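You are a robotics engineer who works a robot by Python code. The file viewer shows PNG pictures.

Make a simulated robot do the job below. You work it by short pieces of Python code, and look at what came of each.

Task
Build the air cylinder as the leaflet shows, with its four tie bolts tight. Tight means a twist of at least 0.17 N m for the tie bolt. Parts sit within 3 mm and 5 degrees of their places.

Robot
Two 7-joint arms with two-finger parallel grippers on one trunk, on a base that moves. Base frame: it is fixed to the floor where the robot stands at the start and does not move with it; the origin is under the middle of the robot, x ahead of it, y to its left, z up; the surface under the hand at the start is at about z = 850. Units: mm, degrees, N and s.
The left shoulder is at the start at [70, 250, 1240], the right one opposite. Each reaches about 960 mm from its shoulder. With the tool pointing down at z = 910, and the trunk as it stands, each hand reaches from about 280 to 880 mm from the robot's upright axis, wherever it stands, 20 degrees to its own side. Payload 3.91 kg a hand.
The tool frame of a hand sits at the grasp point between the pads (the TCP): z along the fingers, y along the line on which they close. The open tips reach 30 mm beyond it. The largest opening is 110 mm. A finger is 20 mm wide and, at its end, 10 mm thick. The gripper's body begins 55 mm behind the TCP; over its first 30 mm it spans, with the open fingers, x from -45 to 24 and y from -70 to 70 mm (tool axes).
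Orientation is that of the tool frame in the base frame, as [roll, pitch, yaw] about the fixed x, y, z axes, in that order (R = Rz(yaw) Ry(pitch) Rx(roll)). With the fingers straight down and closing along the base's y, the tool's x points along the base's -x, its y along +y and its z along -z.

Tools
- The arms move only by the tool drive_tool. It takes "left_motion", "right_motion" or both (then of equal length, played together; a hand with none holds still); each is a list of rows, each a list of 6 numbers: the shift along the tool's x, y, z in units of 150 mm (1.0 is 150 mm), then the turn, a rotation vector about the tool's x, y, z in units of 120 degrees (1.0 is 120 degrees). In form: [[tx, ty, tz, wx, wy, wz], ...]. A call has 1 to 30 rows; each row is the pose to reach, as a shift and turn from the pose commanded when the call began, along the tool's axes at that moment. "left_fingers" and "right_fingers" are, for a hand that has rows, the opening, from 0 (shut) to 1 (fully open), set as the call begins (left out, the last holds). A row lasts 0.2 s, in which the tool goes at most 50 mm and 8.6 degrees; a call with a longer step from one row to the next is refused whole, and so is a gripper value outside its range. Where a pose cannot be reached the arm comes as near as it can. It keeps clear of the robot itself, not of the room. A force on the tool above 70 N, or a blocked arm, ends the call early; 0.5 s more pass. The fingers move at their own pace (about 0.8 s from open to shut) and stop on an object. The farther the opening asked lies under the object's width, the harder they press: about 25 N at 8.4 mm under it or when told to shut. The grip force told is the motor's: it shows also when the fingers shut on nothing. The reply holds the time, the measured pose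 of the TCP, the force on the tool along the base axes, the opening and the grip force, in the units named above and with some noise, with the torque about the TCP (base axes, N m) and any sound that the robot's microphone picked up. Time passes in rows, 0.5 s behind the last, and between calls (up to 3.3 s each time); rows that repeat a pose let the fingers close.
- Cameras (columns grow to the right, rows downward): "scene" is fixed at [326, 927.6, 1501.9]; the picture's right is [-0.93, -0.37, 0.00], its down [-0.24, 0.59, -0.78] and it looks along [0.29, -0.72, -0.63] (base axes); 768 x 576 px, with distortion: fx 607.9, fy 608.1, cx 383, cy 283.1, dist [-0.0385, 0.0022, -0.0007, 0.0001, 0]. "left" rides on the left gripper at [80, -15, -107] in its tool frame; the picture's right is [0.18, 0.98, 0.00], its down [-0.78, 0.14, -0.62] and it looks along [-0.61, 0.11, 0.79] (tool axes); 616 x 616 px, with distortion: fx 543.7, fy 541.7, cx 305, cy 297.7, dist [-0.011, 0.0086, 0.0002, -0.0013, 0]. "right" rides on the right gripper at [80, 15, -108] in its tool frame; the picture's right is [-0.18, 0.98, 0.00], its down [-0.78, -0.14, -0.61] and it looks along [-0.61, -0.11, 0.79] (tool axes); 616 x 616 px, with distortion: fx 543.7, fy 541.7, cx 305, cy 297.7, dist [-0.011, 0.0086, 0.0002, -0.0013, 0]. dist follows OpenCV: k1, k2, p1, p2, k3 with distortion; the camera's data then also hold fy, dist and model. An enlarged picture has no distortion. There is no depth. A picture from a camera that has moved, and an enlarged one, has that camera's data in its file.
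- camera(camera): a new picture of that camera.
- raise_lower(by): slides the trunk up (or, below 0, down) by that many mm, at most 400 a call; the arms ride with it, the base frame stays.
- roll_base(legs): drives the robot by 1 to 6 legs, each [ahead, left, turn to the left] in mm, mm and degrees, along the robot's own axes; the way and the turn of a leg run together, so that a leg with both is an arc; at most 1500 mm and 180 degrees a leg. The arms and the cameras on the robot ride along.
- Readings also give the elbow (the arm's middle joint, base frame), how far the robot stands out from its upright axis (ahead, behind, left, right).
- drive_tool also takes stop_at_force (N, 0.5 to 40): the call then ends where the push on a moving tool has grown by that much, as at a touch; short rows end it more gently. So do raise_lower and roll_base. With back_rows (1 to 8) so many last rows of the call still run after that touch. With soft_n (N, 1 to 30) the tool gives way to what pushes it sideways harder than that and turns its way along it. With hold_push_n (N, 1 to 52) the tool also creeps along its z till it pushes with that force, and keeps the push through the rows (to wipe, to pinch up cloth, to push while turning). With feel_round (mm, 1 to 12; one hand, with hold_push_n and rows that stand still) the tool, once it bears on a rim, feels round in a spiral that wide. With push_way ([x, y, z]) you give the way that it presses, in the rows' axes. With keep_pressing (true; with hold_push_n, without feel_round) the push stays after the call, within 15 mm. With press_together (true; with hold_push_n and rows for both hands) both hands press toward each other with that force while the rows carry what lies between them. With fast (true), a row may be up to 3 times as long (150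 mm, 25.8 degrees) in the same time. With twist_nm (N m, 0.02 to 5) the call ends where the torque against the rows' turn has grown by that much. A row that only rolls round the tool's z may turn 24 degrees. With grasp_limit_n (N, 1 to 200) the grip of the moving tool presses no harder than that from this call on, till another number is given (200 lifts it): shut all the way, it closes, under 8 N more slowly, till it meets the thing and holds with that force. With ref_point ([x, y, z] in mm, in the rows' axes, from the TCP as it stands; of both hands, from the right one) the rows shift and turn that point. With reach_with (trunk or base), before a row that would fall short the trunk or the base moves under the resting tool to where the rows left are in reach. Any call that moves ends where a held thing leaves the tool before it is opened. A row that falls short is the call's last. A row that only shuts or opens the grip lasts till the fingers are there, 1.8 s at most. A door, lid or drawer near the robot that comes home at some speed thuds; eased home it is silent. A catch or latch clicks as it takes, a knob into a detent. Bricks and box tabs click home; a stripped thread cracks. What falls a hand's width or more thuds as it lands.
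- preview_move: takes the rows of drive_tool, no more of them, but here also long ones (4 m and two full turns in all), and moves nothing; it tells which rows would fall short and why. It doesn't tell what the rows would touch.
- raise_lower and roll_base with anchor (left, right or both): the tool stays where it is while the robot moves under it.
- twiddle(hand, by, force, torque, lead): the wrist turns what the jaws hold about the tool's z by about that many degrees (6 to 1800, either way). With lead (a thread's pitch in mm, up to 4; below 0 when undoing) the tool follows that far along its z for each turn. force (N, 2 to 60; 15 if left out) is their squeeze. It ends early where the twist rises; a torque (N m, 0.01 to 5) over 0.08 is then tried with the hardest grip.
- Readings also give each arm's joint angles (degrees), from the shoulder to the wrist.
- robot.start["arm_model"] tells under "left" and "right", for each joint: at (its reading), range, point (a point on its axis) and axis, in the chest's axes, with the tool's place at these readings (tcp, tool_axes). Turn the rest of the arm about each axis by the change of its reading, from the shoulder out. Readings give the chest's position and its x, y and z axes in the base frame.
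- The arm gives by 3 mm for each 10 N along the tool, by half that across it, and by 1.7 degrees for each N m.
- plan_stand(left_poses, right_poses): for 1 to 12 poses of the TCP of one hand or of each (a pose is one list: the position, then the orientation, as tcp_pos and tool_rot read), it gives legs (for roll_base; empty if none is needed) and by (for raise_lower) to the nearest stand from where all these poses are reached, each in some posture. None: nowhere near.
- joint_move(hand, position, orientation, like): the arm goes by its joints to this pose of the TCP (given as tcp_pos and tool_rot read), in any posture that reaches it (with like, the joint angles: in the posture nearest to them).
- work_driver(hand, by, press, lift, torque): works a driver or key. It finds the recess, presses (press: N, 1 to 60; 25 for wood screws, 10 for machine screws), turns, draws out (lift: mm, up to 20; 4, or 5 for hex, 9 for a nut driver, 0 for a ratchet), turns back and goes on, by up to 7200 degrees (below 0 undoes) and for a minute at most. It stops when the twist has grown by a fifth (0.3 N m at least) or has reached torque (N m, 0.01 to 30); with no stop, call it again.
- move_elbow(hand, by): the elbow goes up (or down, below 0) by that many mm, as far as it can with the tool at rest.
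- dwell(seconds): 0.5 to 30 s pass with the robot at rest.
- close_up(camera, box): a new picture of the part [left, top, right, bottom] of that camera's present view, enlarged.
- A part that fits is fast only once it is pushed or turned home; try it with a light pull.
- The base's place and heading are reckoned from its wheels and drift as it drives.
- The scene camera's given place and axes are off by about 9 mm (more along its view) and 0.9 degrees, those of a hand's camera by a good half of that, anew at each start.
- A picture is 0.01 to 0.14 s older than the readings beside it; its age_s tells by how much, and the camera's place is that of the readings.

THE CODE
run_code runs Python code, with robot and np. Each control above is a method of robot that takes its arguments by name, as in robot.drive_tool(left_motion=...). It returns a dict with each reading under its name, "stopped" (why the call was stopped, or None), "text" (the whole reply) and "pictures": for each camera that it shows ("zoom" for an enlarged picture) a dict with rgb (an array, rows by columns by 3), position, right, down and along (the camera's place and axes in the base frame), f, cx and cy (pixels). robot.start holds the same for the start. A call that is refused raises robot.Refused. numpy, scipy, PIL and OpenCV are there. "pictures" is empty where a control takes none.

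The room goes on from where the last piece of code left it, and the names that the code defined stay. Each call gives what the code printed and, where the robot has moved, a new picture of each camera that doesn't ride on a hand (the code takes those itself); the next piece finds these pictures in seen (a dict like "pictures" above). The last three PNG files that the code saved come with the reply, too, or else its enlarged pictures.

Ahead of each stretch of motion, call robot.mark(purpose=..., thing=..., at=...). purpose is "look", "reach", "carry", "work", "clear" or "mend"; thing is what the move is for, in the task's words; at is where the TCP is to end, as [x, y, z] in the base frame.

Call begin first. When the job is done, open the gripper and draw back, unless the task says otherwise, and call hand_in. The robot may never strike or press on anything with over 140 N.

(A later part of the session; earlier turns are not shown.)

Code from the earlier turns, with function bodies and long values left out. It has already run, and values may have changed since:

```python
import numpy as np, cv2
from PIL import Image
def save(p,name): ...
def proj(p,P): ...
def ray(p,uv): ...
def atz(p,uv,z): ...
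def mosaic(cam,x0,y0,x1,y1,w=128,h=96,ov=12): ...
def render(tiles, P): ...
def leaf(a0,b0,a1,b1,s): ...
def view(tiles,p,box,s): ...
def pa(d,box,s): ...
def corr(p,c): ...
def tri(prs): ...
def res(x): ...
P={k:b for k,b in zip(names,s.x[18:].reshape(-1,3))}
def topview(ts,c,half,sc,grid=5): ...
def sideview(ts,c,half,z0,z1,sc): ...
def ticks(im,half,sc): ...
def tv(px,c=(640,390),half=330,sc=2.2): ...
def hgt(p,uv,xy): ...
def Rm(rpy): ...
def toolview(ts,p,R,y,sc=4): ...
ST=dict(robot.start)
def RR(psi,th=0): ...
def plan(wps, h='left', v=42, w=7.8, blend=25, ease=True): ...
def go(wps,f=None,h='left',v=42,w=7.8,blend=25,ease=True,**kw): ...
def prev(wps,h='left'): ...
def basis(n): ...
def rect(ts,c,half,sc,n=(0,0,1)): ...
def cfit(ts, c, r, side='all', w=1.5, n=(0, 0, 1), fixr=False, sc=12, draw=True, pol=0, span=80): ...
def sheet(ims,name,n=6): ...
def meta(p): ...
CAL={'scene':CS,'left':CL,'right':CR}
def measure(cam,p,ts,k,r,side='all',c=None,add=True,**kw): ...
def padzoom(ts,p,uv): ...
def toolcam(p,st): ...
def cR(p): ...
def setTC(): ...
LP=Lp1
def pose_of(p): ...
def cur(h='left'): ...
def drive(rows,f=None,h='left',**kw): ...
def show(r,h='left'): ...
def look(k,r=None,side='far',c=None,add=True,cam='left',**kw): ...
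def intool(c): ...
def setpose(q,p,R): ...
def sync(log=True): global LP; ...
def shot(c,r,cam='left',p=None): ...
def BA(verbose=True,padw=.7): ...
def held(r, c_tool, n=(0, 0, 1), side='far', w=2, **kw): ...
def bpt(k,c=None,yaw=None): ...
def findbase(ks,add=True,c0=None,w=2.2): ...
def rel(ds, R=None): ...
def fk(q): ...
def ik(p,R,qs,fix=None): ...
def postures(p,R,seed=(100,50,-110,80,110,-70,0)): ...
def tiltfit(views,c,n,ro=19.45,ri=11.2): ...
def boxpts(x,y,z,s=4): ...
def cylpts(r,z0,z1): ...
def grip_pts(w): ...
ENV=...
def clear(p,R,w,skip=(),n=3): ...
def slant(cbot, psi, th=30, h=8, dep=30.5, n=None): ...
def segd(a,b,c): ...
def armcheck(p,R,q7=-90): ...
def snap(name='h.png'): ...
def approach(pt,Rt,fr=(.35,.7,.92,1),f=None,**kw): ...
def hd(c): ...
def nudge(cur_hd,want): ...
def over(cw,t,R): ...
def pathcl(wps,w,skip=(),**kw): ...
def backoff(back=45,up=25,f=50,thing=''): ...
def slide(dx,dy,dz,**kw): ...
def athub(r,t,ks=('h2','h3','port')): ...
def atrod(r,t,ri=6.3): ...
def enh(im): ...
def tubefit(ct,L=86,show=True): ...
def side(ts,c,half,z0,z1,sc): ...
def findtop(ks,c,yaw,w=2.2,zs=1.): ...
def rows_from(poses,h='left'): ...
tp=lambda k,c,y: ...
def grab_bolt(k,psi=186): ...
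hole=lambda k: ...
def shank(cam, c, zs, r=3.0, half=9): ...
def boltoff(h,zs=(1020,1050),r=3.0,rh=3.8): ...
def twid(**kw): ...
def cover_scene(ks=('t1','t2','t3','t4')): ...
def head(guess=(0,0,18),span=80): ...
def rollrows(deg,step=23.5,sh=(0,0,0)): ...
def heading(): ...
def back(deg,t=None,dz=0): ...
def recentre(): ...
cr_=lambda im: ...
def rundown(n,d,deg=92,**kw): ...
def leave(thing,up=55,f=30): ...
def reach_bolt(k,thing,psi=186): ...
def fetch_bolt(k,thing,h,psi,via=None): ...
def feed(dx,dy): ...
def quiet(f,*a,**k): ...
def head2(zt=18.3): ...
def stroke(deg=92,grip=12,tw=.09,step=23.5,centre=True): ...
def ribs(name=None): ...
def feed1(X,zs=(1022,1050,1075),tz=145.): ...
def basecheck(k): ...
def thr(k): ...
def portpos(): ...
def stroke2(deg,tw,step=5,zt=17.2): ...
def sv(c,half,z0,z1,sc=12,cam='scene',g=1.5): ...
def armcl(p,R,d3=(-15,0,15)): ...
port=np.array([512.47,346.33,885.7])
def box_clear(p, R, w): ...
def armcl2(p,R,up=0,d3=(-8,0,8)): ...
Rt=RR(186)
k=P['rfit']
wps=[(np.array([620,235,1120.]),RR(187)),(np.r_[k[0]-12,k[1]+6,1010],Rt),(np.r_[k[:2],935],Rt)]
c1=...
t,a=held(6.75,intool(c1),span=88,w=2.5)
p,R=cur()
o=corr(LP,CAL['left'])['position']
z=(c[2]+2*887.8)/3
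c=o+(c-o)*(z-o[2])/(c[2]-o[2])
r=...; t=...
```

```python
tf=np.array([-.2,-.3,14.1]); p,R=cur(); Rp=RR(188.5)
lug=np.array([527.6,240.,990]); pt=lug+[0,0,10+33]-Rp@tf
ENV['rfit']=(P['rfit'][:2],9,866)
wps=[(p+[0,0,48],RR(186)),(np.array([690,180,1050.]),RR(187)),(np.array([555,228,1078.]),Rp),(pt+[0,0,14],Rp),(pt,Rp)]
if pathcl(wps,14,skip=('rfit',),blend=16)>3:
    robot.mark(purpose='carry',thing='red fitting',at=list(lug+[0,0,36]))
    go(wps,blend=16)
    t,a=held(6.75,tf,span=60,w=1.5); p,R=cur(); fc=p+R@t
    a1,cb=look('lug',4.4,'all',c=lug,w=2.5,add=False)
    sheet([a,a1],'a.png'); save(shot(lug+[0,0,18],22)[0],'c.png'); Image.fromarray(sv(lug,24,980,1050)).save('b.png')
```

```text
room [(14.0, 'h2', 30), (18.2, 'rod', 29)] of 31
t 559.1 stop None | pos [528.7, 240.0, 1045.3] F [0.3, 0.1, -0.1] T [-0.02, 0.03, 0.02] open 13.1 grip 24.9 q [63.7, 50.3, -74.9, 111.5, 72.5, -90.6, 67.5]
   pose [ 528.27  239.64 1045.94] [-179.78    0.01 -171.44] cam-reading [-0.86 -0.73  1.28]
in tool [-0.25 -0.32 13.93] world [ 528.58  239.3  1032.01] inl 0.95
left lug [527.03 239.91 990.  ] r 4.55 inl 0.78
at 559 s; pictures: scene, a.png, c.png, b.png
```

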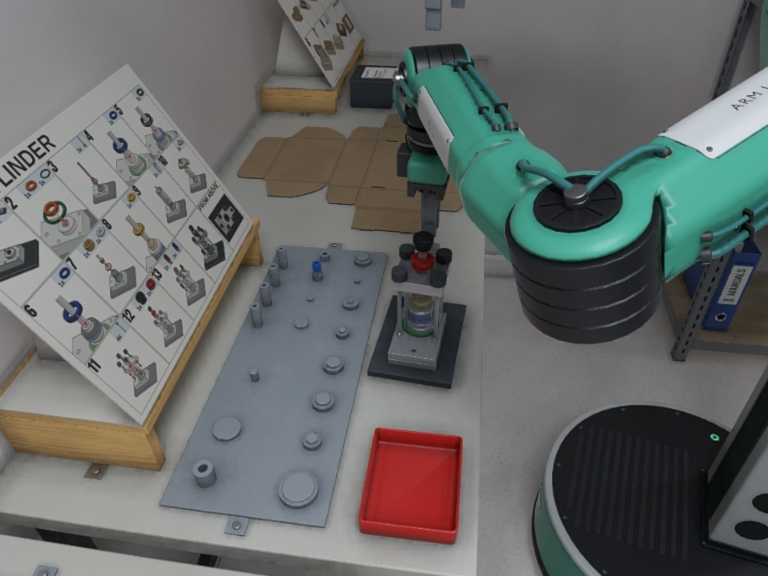

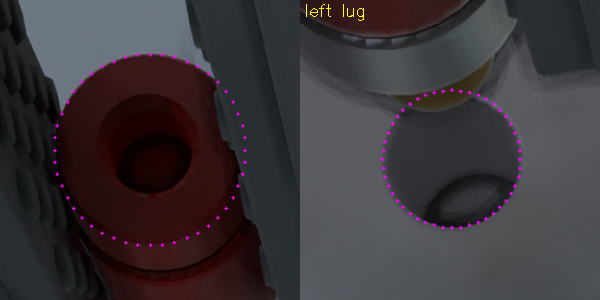

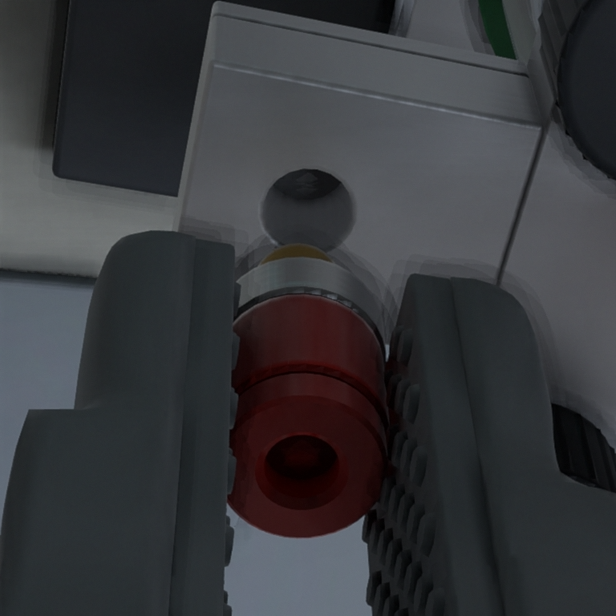

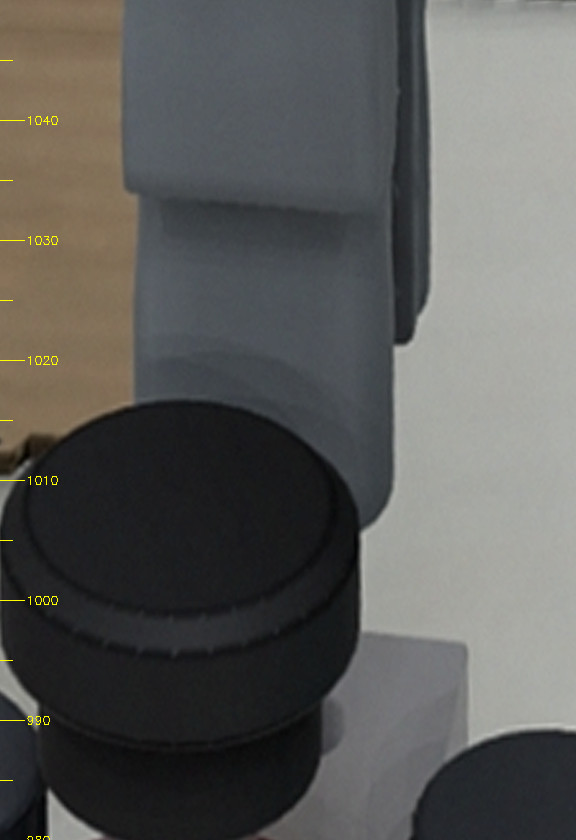

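```python
d=np.r_[(cb-fc)[:2],0]
r=drive(rel([d+[0,0,-z] for z in (2,6,9,12,15,18,21,23)]),stop_at_force=5)
p,R=cur(); t2,a=held(6.75,t,span=60,w=1.5); print('shoulder',(p+R@t2)[2]-22)
save(shot(lug+[0,0,10],22)[0],'c.png')
```

```text
t 561.1 stop stopped in row 8 (left hand): the force on the tool changed by as much as was asked; the commanded pose now lies on the row's line, as far along as the tool got | pos [526.2, 239.8, 1030.3] F [1.5, -1.8, -3.2] T [-0.05, -0.12, -0.02] open 13.1 grip 25.0 q [62.1, 50.5, -75.3, 111.4, 70.8, -88.9, 67.3]
   > stopped in row 8 (left hand): the force on the tool changed by as much as was asked; the commanded pose now lies on the row's line, as far along as the tool got
   pose [ 525.78  239.95 1030.45] [-179.49    0.25 -171.41] cam-reading [-0.85  0.3   0.3 ]
in tool [ 0.29 -0.45 13.16] world [ 525.63  239.35 1017.3 ] inl 0.94
shoulder 995.2981380983292
at 561 s; pictures: scene, c.png
```

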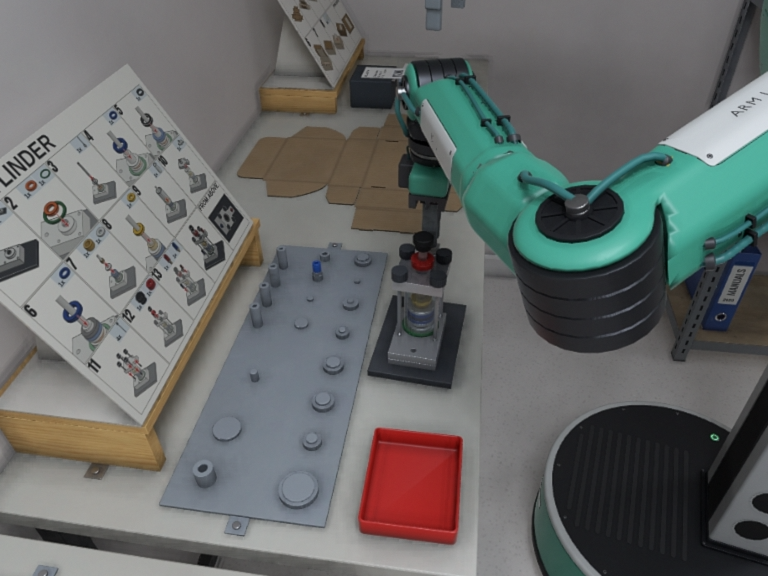

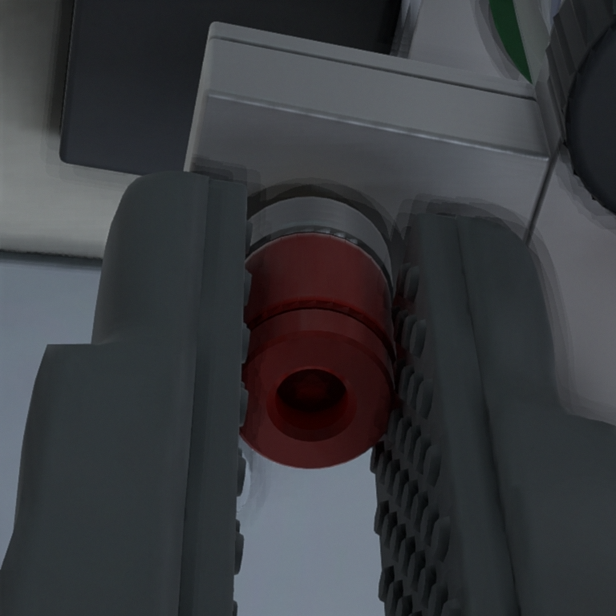

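```python
robot.mark(purpose='work',thing='red fitting',at=list(lug+[0,0,36]))
r=drive(rel([[.8,-.2,-z] for z in (1.5,3,4.5,6,7.5,9)]),stop_at_force=16)
p,R=cur(); t2,a=held(6.75,t,span=60,w=1.5); print('shoulder',(p+R@t2)[2]-22)
save(shot(lug+[0,0,10],22)[0],'c.png')
```

```text
t 562.7 stop None | pos [527.1, 240.4, 1024.8] F [-1.5, -0.8, 8.3] T [-0.04, 0.12, 0.0] open 13.1 grip 24.9 q [61.8, 50.0, -75.5, 110.5, 70.4, -88.9, 67.0]
   > heard: snap
   pose [ 526.58  240.32 1025.43] [-179.88    0.2  -171.47] cam-reading [-1.03 -0.17  1.25]
in tool [-0.02 -0.36 13.59] world [ 526.71  239.94 1011.83] inl 0.95
shoulder 989.832167221679
at 563 s; pictures: scene, c.png
```

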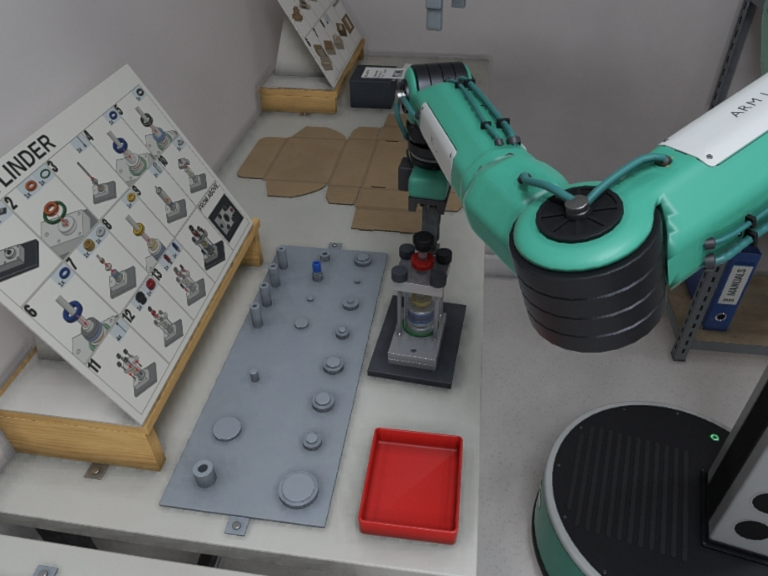

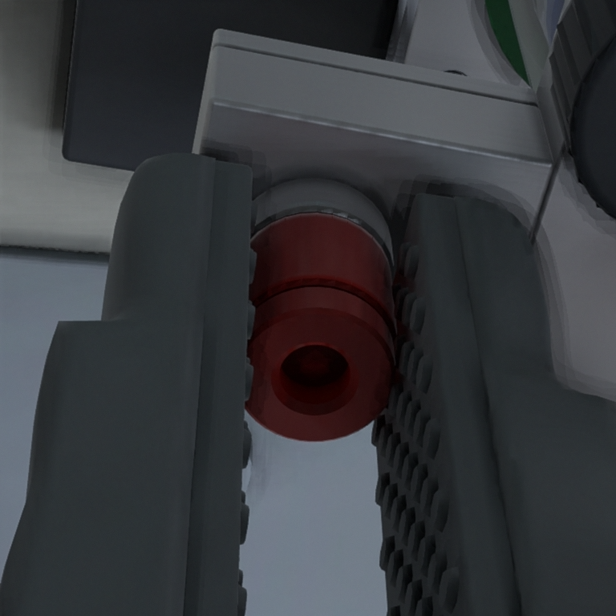

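```python
ENV['redfit']=(np.array([527.2,240.]),7.5,1012.5)
p,R=cur(); Rb=RR(98.5,-27); k=P['bfit']; gb=k-[0,0,14.5]-Rb@[0,0,30]
wps=[(p+[0,0,40],RR(188)),(np.array([600,226,1085.]),RR(160,-6)),(np.array([705,240,1010.]),RR(108,-24)),(gb-Rb@[0,0,60],Rb),(gb-Rb@[0,0,32],Rb)]
c=pathcl(wps,26,skip=('bfit','redfit','cover','lug','h1','h2'),blend=14)
ps=plan(wps,blend=14); print([armcl(a,b,(0,))[0][1] for a,b in ps])
pv=robot.preview_move(left_motion=rows_from(ps)); print(pv['text'][:400])
```

```text
room [(11.6, 'rod', 0), (11.6, 'rod', 1)] of 33
[135, 151, 155, 159, 162, 156, 147, 139, 132, 126, 122, 119, 105, 85, 73]
every row is in reach
at 563 s; pictures: scene
```

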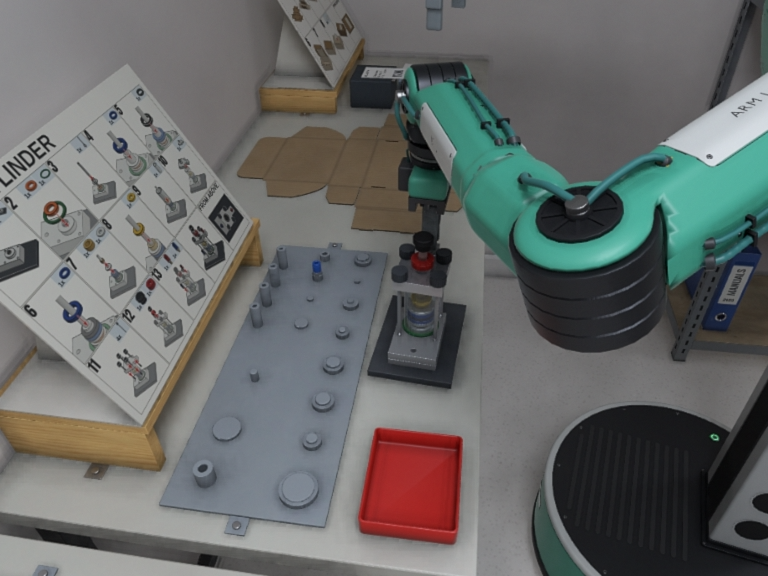

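```python
p,R=cur(); robot.mark(purpose='clear',thing='red fitting',at=list(p+[0,0,28]))
drive(rel([[0,0,0],[0,0,3],[0,0,14],[0,0,28]]),f=23)
p,R=cur(); wps[0]=(p+[8,-2,16],RR(186))
if pathcl(wps,26,skip=('bfit',),blend=14)>3:
    robot.mark(purpose='reach',thing='blue fitting',at=list(gb)); go(wps,f=26,blend=14)
    a,c1=look('bfit',6.75,'far',c=k,w=3,add=False,span=88); sheet([a],'a.png'); print(intool(c1),intool(k),ST['left_elbow'],armcl(gb,Rb,(0,)))
    save(shot(k-[0,0,10],26)[0],'c.png')
```

```text
t 565.2 stop None | pos [525.4, 238.6, 1049.7] F [0.1, -0.1, 0.8] T [0.01, -0.01, -0.01] open 23.2 grip 0.1 q [63.4, 50.4, -74.1, 112.0, 72.5, -91.3, 67.6]
   pose [ 526.1   239.4  1049.68] [-179.8    -0.05 -171.46] cam-reading [ 1.41  1.61 -0.04]
room [(13.9, 'redfit', 0), (19.7, 'rod', 1)] of 31
t 568.6 stop None | pos [726.5, 241.7, 930.6] F [0.6, -0.3, 0.8] T [0.01, 0.03, 0.01] open 26.2 grip 0.2 q [59.0, 33.1, -69.6, 58.9, 91.2, -65.6, -65.6]
   pose [726.76 241.76 931.1 ] [179.81  26.82  98.58] cam-reading [0.53 0.12 0.99]
left bfit [730.29 211.25 887.8 ] r 6.48 inl 0.93
[-7.86 -1.23 52.48] [-5.74 -1.22 51.41] [370.6, 452.2, 1182.9] [([57, 29, -70, 53, 91, -64, -69], 44)]
at 569 s; pictures: scene, a.png, c.png
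```

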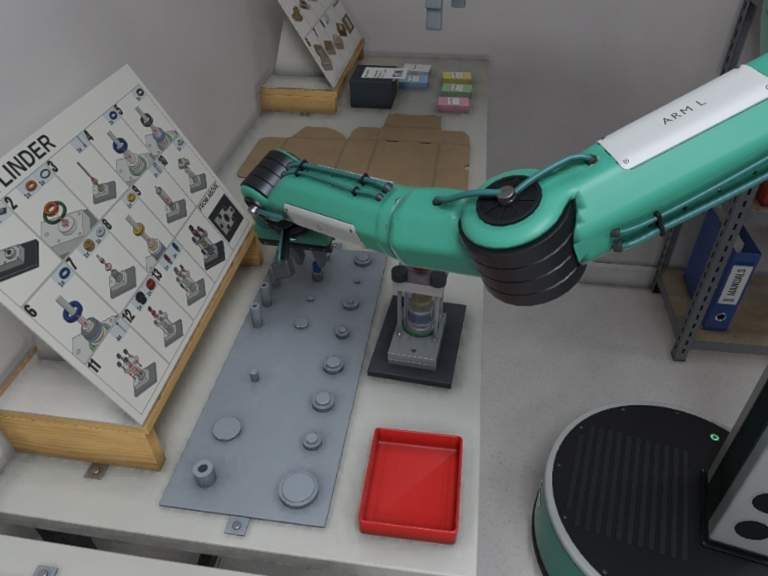

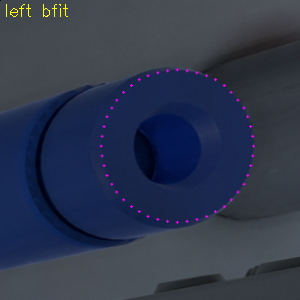

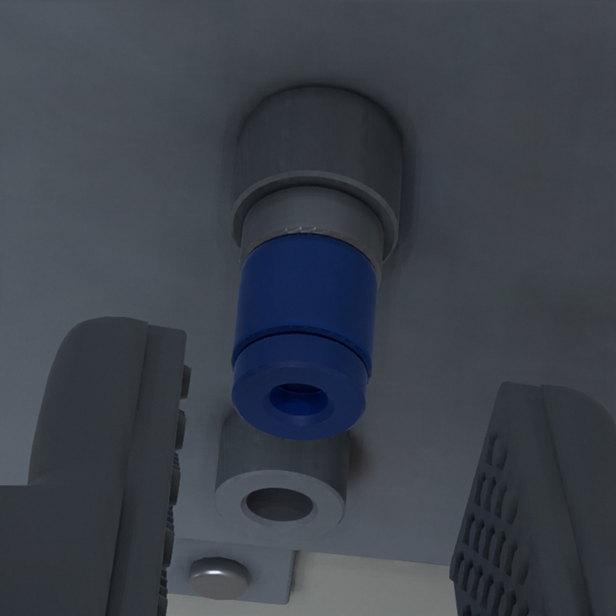

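```python
kk=.75*k+.25*c1; gb=kk-[0,0,14.5]-Rb@[0,0,30]; p,R=cur(); dl=R.T@(gb-p)
r=drive(rows_from([(p+R@(dl*[min(1,f_*2.2),min(1,f_*2.2),f_]),Rb) for f_ in(.35,.7,.92,1)]),stop_at_force=6)
a,c2=look('bfit',6.75,'far',c=kk,w=2.5,add=False,span=88); t=intool(c2); print(t,intool(kk)); p,R=cur()
if not r['stopped'] and abs(t[1])<2.5:
    r=drive(rel([R@[0,t[1]*.9,0]]*3),f=0,grasp_limit_n=25)
    t,a2=held(6.75,intool(kk),span=60,w=2); sheet([a,a2],'a.png'); print(intool(k))
    save(shot(k-[0,0,10],22)[0],'c.png')
```

```text
t 571.1 stop None | pos [729.0, 228.3, 899.2] F [0.1, -0.8, 0.5] T [-0.01, -0.01, 0.0] open 26.2 grip 0.0 q [57.2, 29.8, -69.5, 54.7, 90.3, -63.5, -67.3]
   pose [729.56 228.07 898.48] [179.84  26.78  98.67] cam-reading [ 1.13 -0.46 -1.44]
left bfit [731.26 212.42 887.8 ] r 6.48 inl 0.99
[-9.23 -0.73 16.62] [-8.54 -1.85 16.27]
t 572.0 stop None | pos [728.2, 227.3, 899.0] F [0.7, -0.7, 1.5] T [0.04, 0.01, -0.01] open 13.6 grip 25.1 q [57.2, 29.9, -69.5, 54.8, 90.3, -63.5, -67.3]
   pose [728.09 227.66 898.6 ] [179.88  26.77  98.67] cam-reading [-0.21  0.73 -0.79]
in tool [-12.87   0.72  22.01] world [732.08 206.62 884.75] inl 0.91
[-7.79 -0.32 16.03]
at 572 s; pictures: scene, a.png, c.png
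```

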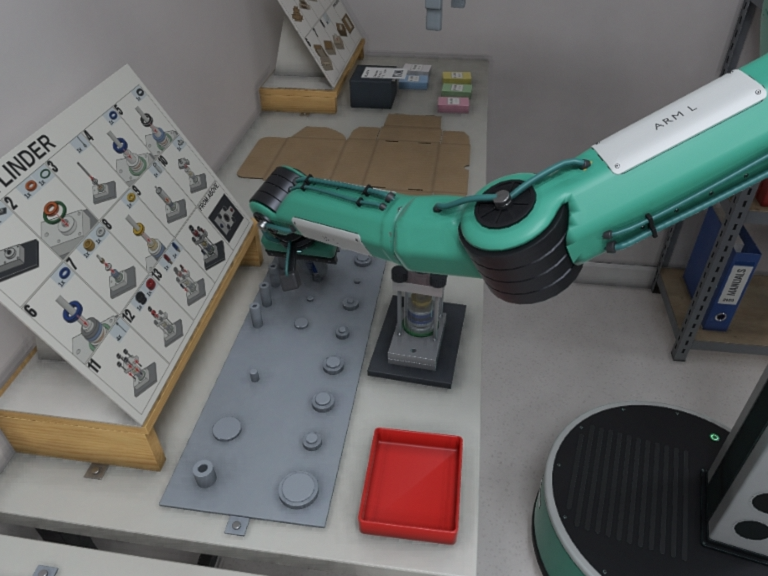

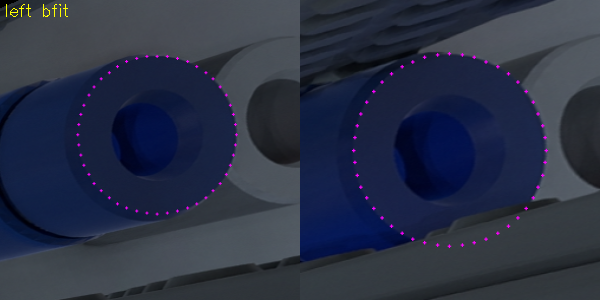

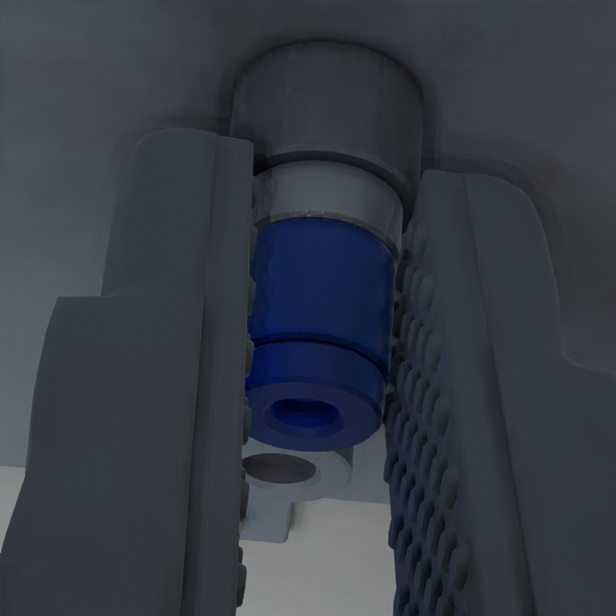

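```python
tb=np.array([-8.5,-.2,16.2]); p,R=cur(); Rb=R.copy()
pt=port+[0,0,9+33]-Rb@tb; print(pt)
ENV['bfit']=(P['bfit'][:2],9,866)
wps=[(p+[0,0,42],Rb),(np.array([690,330,975.]),Rb),(np.array([600,405,975.]),Rb),(np.array([522,392,962.]),Rb),(pt+[0,3,10],Rb),(pt,Rb)]
ps=plan(wps,blend=14,v=14)
print([min(box_clear(a,b,14).values()) for a,b in ps])
print([clear(a,b,14,skip=('bfit','base','cover','lug','stack','h1','h2','h3','h4','rod','cboss','redfit'),n=1)[0][0] for a,b in ps])
ps=plan(wps,blend=14); print([armcl(a,b,(0,))[0][1] for a,b in ps])
pv=robot.preview_move(left_motion=rows_from(ps)); print(pv['text'][:400])
```

```text
[510.39 361.07 938.33]
[90.3, 90.4, 90.2, 88.8, 86.3, 83.7, 81.0, 77.1, 73.6, 71.0, 69.3, 66.3, 61.2, 55.5, 51.1, 49.0, 50.0, 53.8, 60.0, 60.3, 55.6, 49.8, 46.5, 46.6, 46.4, 44.2, 37.5, 27.7, 19.5, 16.4]
[36.4, 41.4, 43.7, 45.4, 48.1, 53.4, 58.5, 59.3, 62.7, 68.5, 72.3, 75.1, 79.1, 78.4, 78.9, 79.8, 78.0, 77.7, 77.7, 77.4, 76.2, 74.8, 75.2, 77.9, 80.9, 79.5, 81.9, 87.6, 91.7, 90.6]
[58, 81, 104, 128, 143, 152, 161, 152, 140, 113, 101]
every row is in reach
at 572 s; pictures: scene
```

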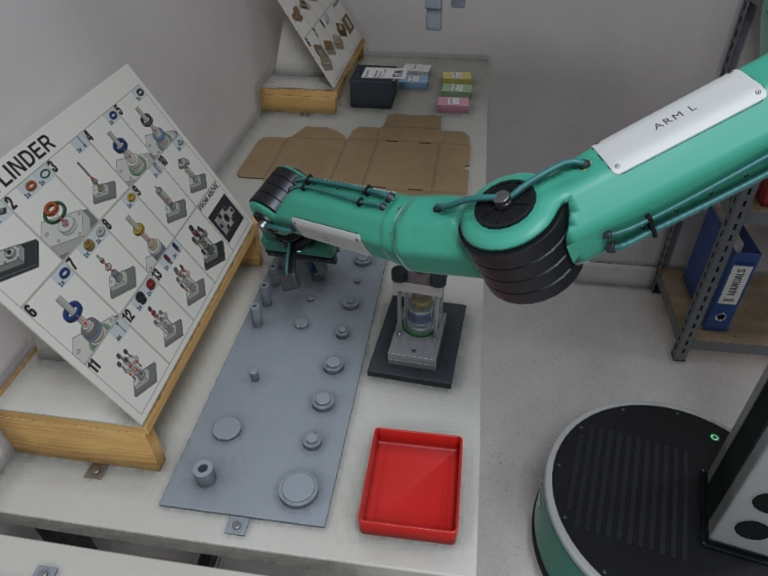

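```python
robot.mark(purpose='carry',thing='blue fitting',at=list(pt-[0,0,20]))
wps[0]=(p+[0,0,50],Rb)
go(wps,blend=14,v=38)
t,a=held(6.47,tb,span=60,w=1.5); p,R=cur(); fc=p+R@t; print('fit by tb',p+R@tb)
a1,cb=look('port',4.37,'all',c=port,w=3,add=False)
sheet([a,a1],'a.png'); save(shot(port+[0,0,12],34)[0],'c.png'); save(shot(port+[0,0,12],30,'scene')[0],'b.png')
```

```text
t 574.9 stop None | pos [508.3, 361.5, 936.5] F [-0.1, -0.5, -1.0] T [0.0, 0.0, -0.01] open 13.6 grip 25.2 q [42.5, 68.0, -67.9, 100.2, 93.1, -54.9, -60.2]
   pose [508.96 361.77 936.48] [179.89  26.76  98.66] cam-reading [ 1.32  0.53 -0.04]
in tool [-9.81  0.14 17.68] world [511.65 345.26 925.11] inl 0.94
fit by tb [511.03 347.03 925.84]
left port [511.56 347.73 885.7 ] r 4.48 inl 0.75
at 575 s; pictures: scene, a.png, c.png, b.png
```

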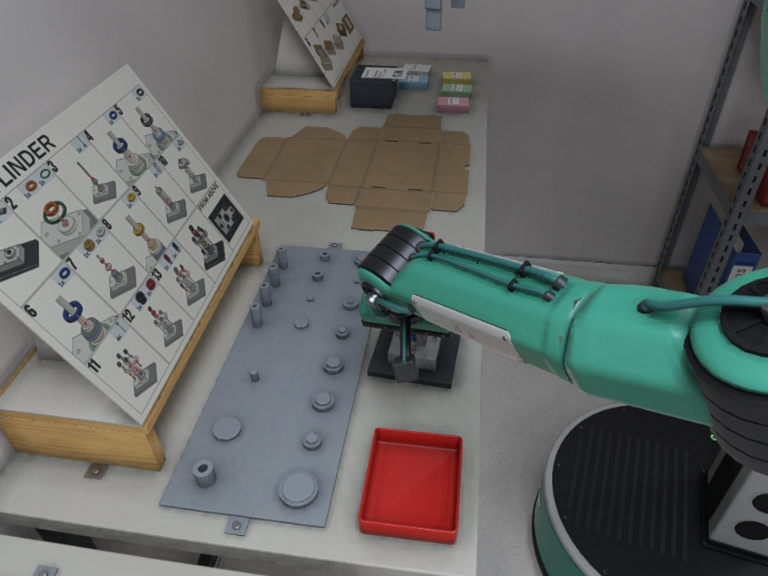

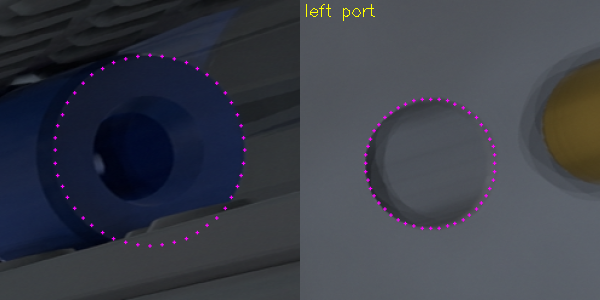

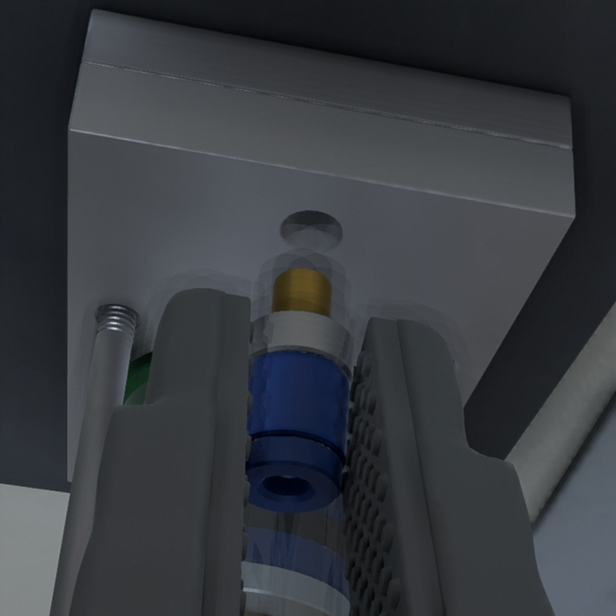

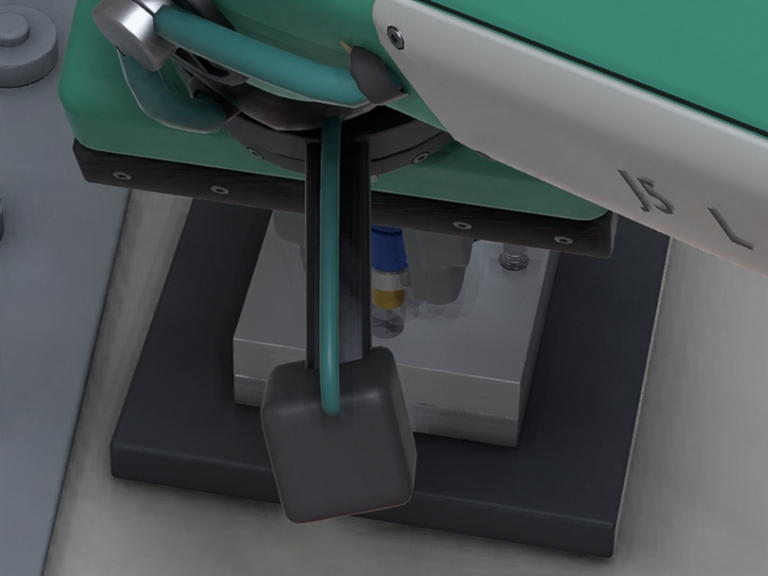

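```python
ims=[];res={}
for cam in('left','scene'):
    a,cp=look('port',4.4,'all',c=cb if cam=='left' else port,w=1.2,add=False,cam=cam); ims.append(a); res[cam]=cp
    ts=[corr(x,CAL[cam]) for x in shot(cp+[0,0,10],14,cam)]
    o=ts[0]['position']; d=cp-o; print(cam,'azimuth',np.degrees(np.arctan2(d[1],d[0])),'elev',np.degrees(np.arctan2(-d[2],np.hypot(*d[:2]))))
    res[cam+'img']=np.clip(sideview(ts,cp,10,880,912,30)*1.8,0,255).astype(np.uint8); res[cam+'ts']=ts
Image.fromarray(np.hstack([res['leftimg'],res['sceneimg']])).save('b.png'); sheet(ims,'a.png')
```

```text
left port [511.56 347.72 885.7 ] r 4.48 inl 0.75
left azimuth -73.88519009652856 elev 39.6477750676712
scene port [512.59 346.07 885.7 ] r 4.51 inl 0.75
scene azimuth -71.92611702155281 elev 45.27895757437749
at 575 s; pictures: b.png, a.png
```

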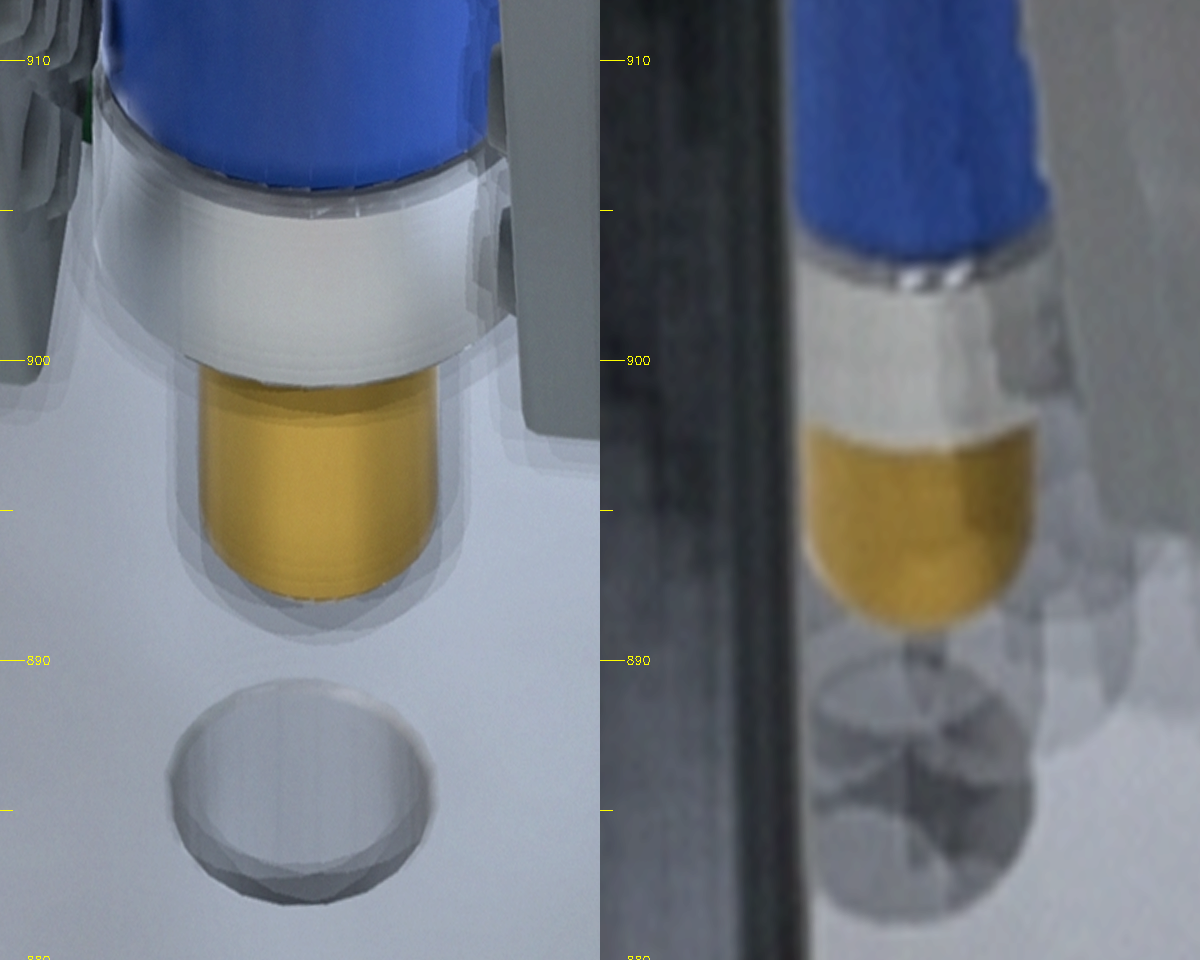

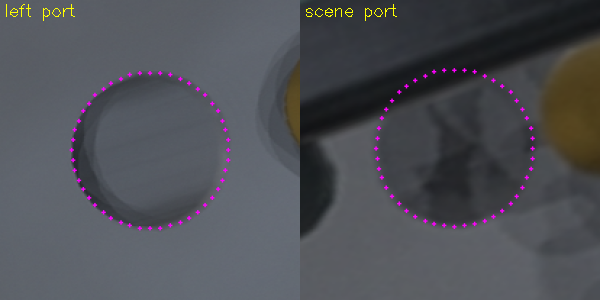

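```python
d=np.array([.65,-.45,0]); z_h=cur()[0][2]
r=drive(rel([d+[0,0,-z] for z in (2,6,9,12,15,18,21)]),stop_at_force=5)
p,R=cur(); print('went down',z_h-p[2])
ts=[corr(x,CAL['left']) for x in shot(cb+[0,0,10],14)]
Image.fromarray(np.clip(sideview(ts,cb,12,876,912,22)*1.8,0,255).astype(np.uint8)).save('b.png')
```

```text
t 576.8 stop stopped in row 7 (left hand): the force on the tool changed by as much as was asked; the commanded pose now lies on the row's line, as far along as the tool got | pos [510.8, 360.5, 922.7] F [0.7, -1.5, -2.5] T [-0.06, 0.02, -0.02] open 13.6 grip 24.9 q [41.4, 66.9, -68.0, 98.4, 93.1, -54.1, -61.6]
   > stopped in row 7 (left hand): the force on the tool changed by as much as was asked; the commanded pose now lies on the row's line, as far along as the tool got
   pose [510.83 361.04 922.58] [179.99  26.94  98.65] cam-reading [ 0.05  1.07 -0.23]
went down 13.896208940850443
at 577 s; pictures: scene, b.png
```

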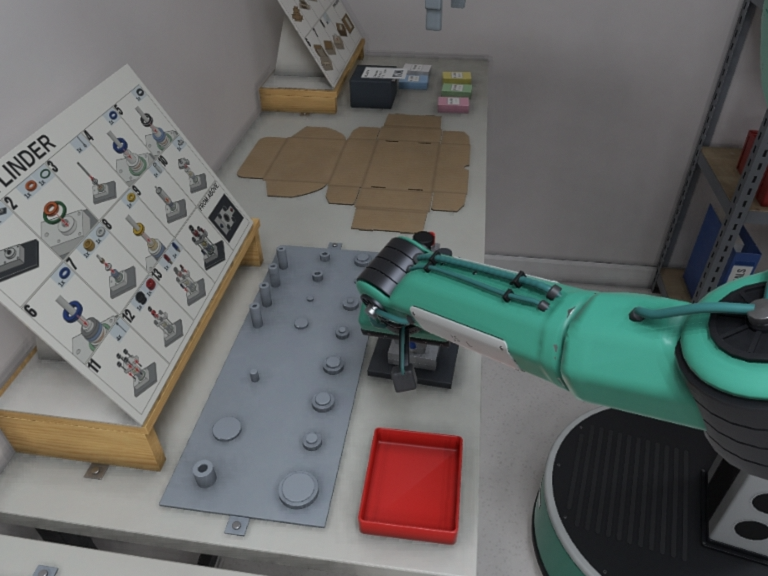

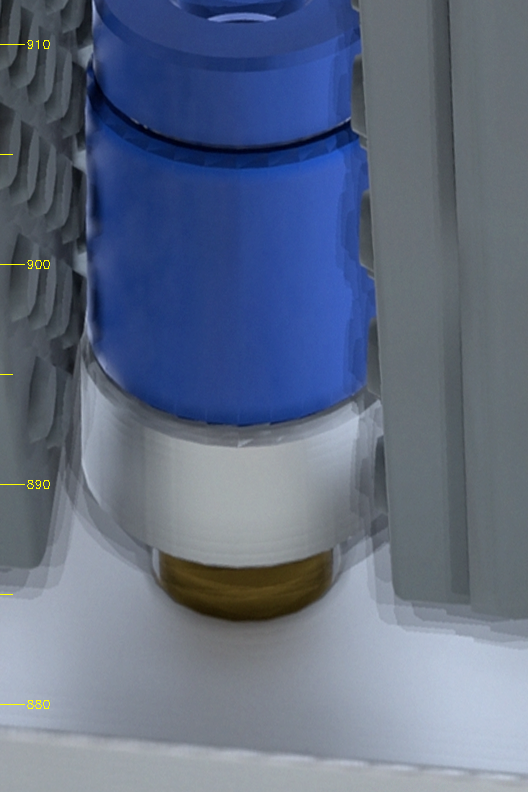

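```python
robot.mark(purpose='work',thing='blue fitting',at=list(cur()[0]-[0,0,5.5]))
r=drive(rel([[.1,-.3,-z] for z in (1.5,3,4.5,6,7.5,9)]),stop_at_force=16)
p,R=cur(); print('went down',z_h-p[2])
ts=[corr(x,CAL['left']) for x in shot(cb+[0,0,10],14)]
Image.fromarray(np.clip(sideview(ts,cb,12,876,912,22)*1.8,0,255).astype(np.uint8)).save('b.png')
```

```text
t 578.4 stop None | pos [510.1, 360.2, 917.0] F [-1.9, -0.7, 8.2] T [-0.17, 0.07, -0.04] open 13.6 grip 24.5 q [40.9, 66.4, -67.9, 97.6, 93.4, -53.7, -62.3]
   > heard: snap
   pose [509.98 360.45 917.61] [179.99  27.18  98.64] cam-reading [-0.23  0.5   1.22]
went down 18.870208268777105
at 578 s; pictures: scene, b.png
```

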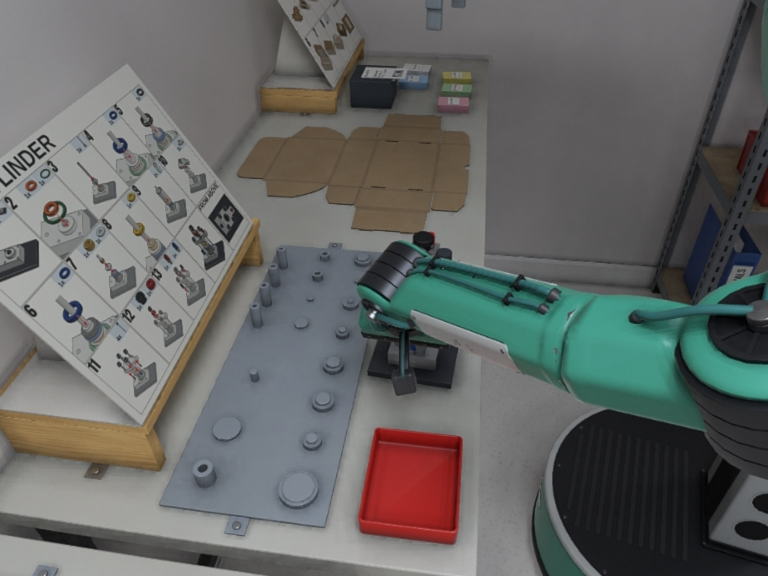

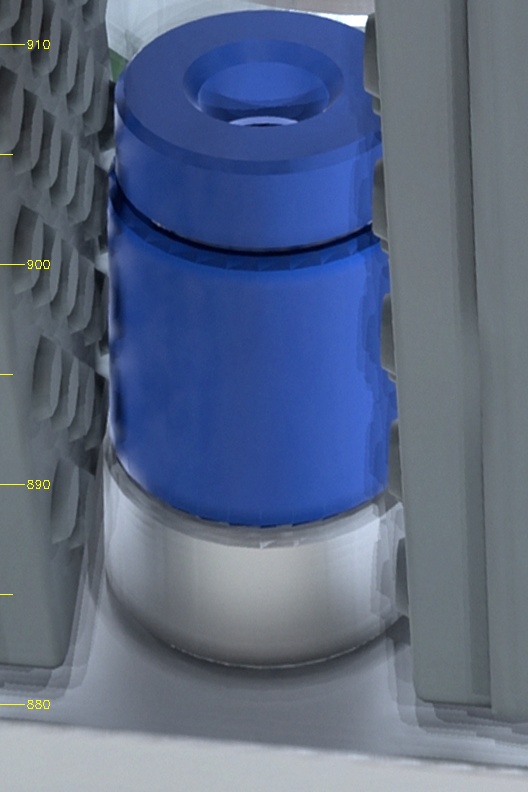

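```python
p,R=cur(); end=np.array([505,470,1015.])
print(box_clear(p,R,28), [min(box_clear(p-R@[0,0,s]+[0,.3*s,0],R,28).values()) for s in(10,25,45)])
robot.mark(purpose='clear',thing='blue fitting',at=list(end))
drive(rel([[0,0,3],[0,0,3.5],-R@[0,0,14]+[0,3,3],-R@[0,0,36]+[0,10,3]]),f=28)
go([(end,R)],f=80)
LPz=robot.camera(camera='left')['pictures']['left']; save(LPz,'a.png')
save(shot(np.array([520,295,960.]),95)[0],'b.png'); save(shot(np.array([520,295,955.]),100,'scene')[0],'c.png')
```

```text
{'cover': 18.2, 'block': 0.6, 'heads': 16.5, 'shanks': 16.5, 'tube': 22.6, 'knob': 49.9} [10.0, 26.8, 49.5]
t 580.2 stop None | pos [507.5, 387.2, 948.5] F [-0.8, 0.1, -0.6] T [-0.01, 0.02, -0.01] open 27.7 grip 0.1 q [41.7, 70.5, -65.9, 99.3, 96.9, -56.3, -64.4]
   pose [507.13 387.52 948.86] [-179.95   27.2    98.75] cam-reading [-0.75  0.64  0.72]
t 581.4 stop None | pos [506.8, 467.4, 1015.2] F [-0.1, 0.3, -1.3] T [0.01, 0.0, -0.01] open 80.1 grip 0.2 q [43.7, 78.3, -61.1, 96.7, 106.0, -64.5, -73.3]
   pose [ 506.69  467.47 1015.67] [-179.78   26.93   98.69] cam-reading [-0.21  0.13  0.94]
at 581 s; pictures: scene, a.png, b.png, c.png
```

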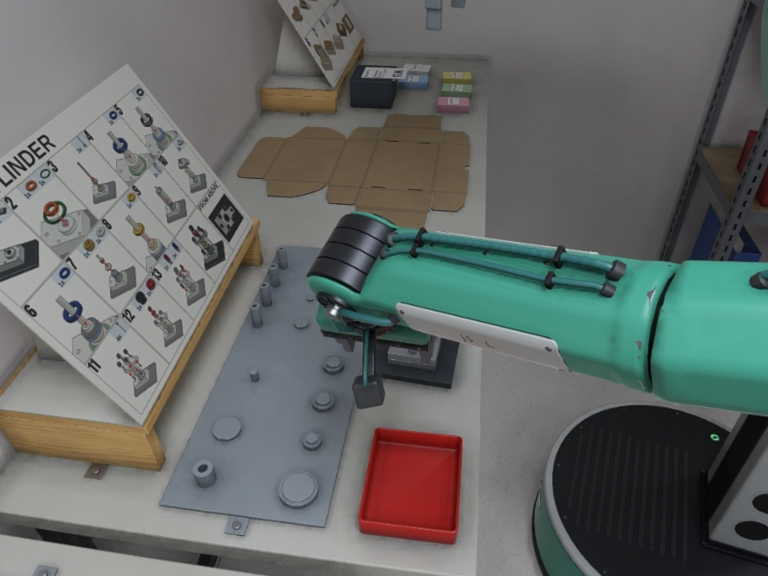

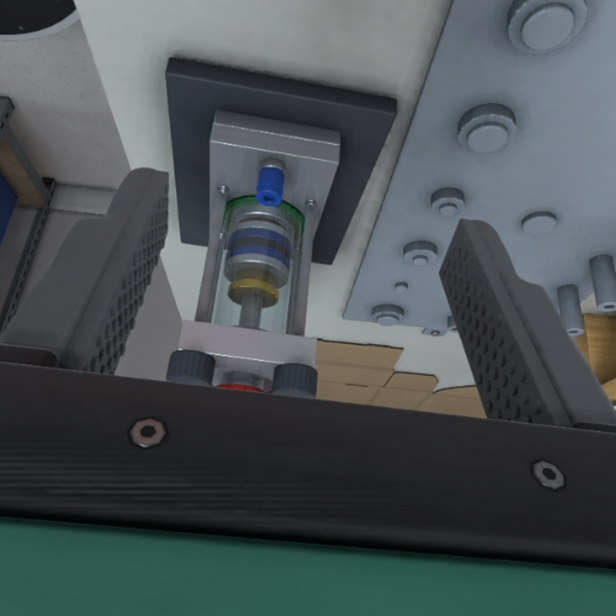

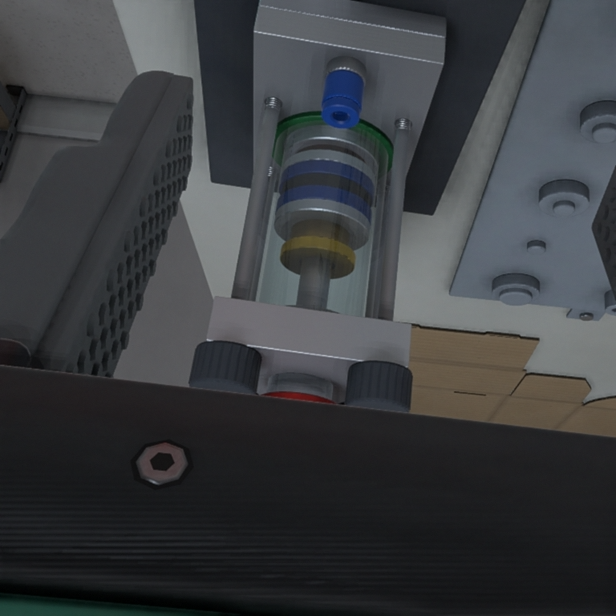

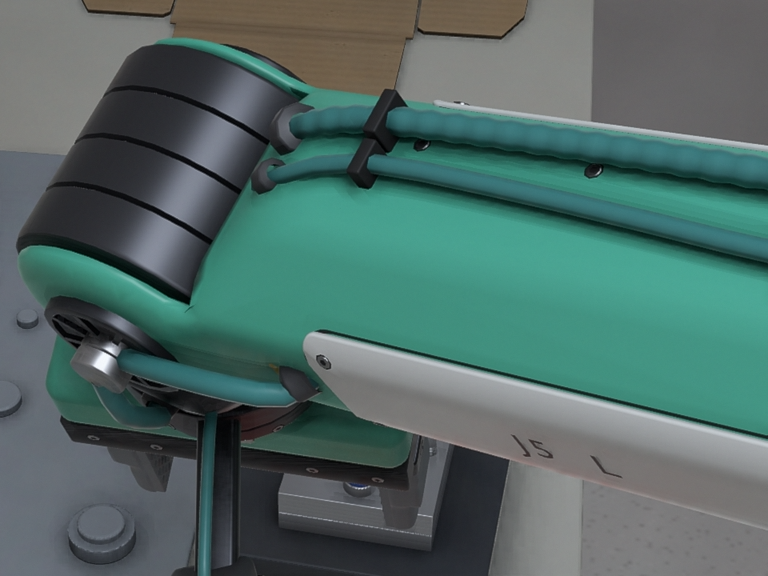

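```python
z=shot(np.array([520,310,925.]),48)[0]; Image.fromarray(np.clip(z['rgb'][::-1,::-1]*1.4,0,255).astype(np.uint8)).save('a.png')
p,R=cur(); end=p+[0,0,105]
robot.mark(purpose='clear',thing='air cylinder',at=list(end)); go([(end,R)],f=110)
z=shot(np.array([520,295,975.]),85)[0]; Image.fromarray(np.clip(z['rgb'][::-1,::-1]*1.4,0,255).astype(np.uint8)).save('b.png')
z=shot(np.array([522,280,1012.]),44)[0]; Image.fromarray(np.clip(z['rgb'][::-1,::-1]*1.4,0,255).astype(np.uint8)).save('c.png')
```

```text
t 582.7 stop None | pos [507.1, 468.5, 1120.9] F [0.0, 0.4, 0.2] T [-0.01, -0.01, -0.01] open 109.8 grip 0.0 q [49.9, 82.4, -54.9, 101.5, 108.8, -74.8, -67.8]
   pose [ 506.46  468.75 1121.2 ] [179.76  26.77  98.58] cam-reading [-1.28  0.51  0.6 ]
at 583 s; pictures: scene, a.png, b.png, c.png
```

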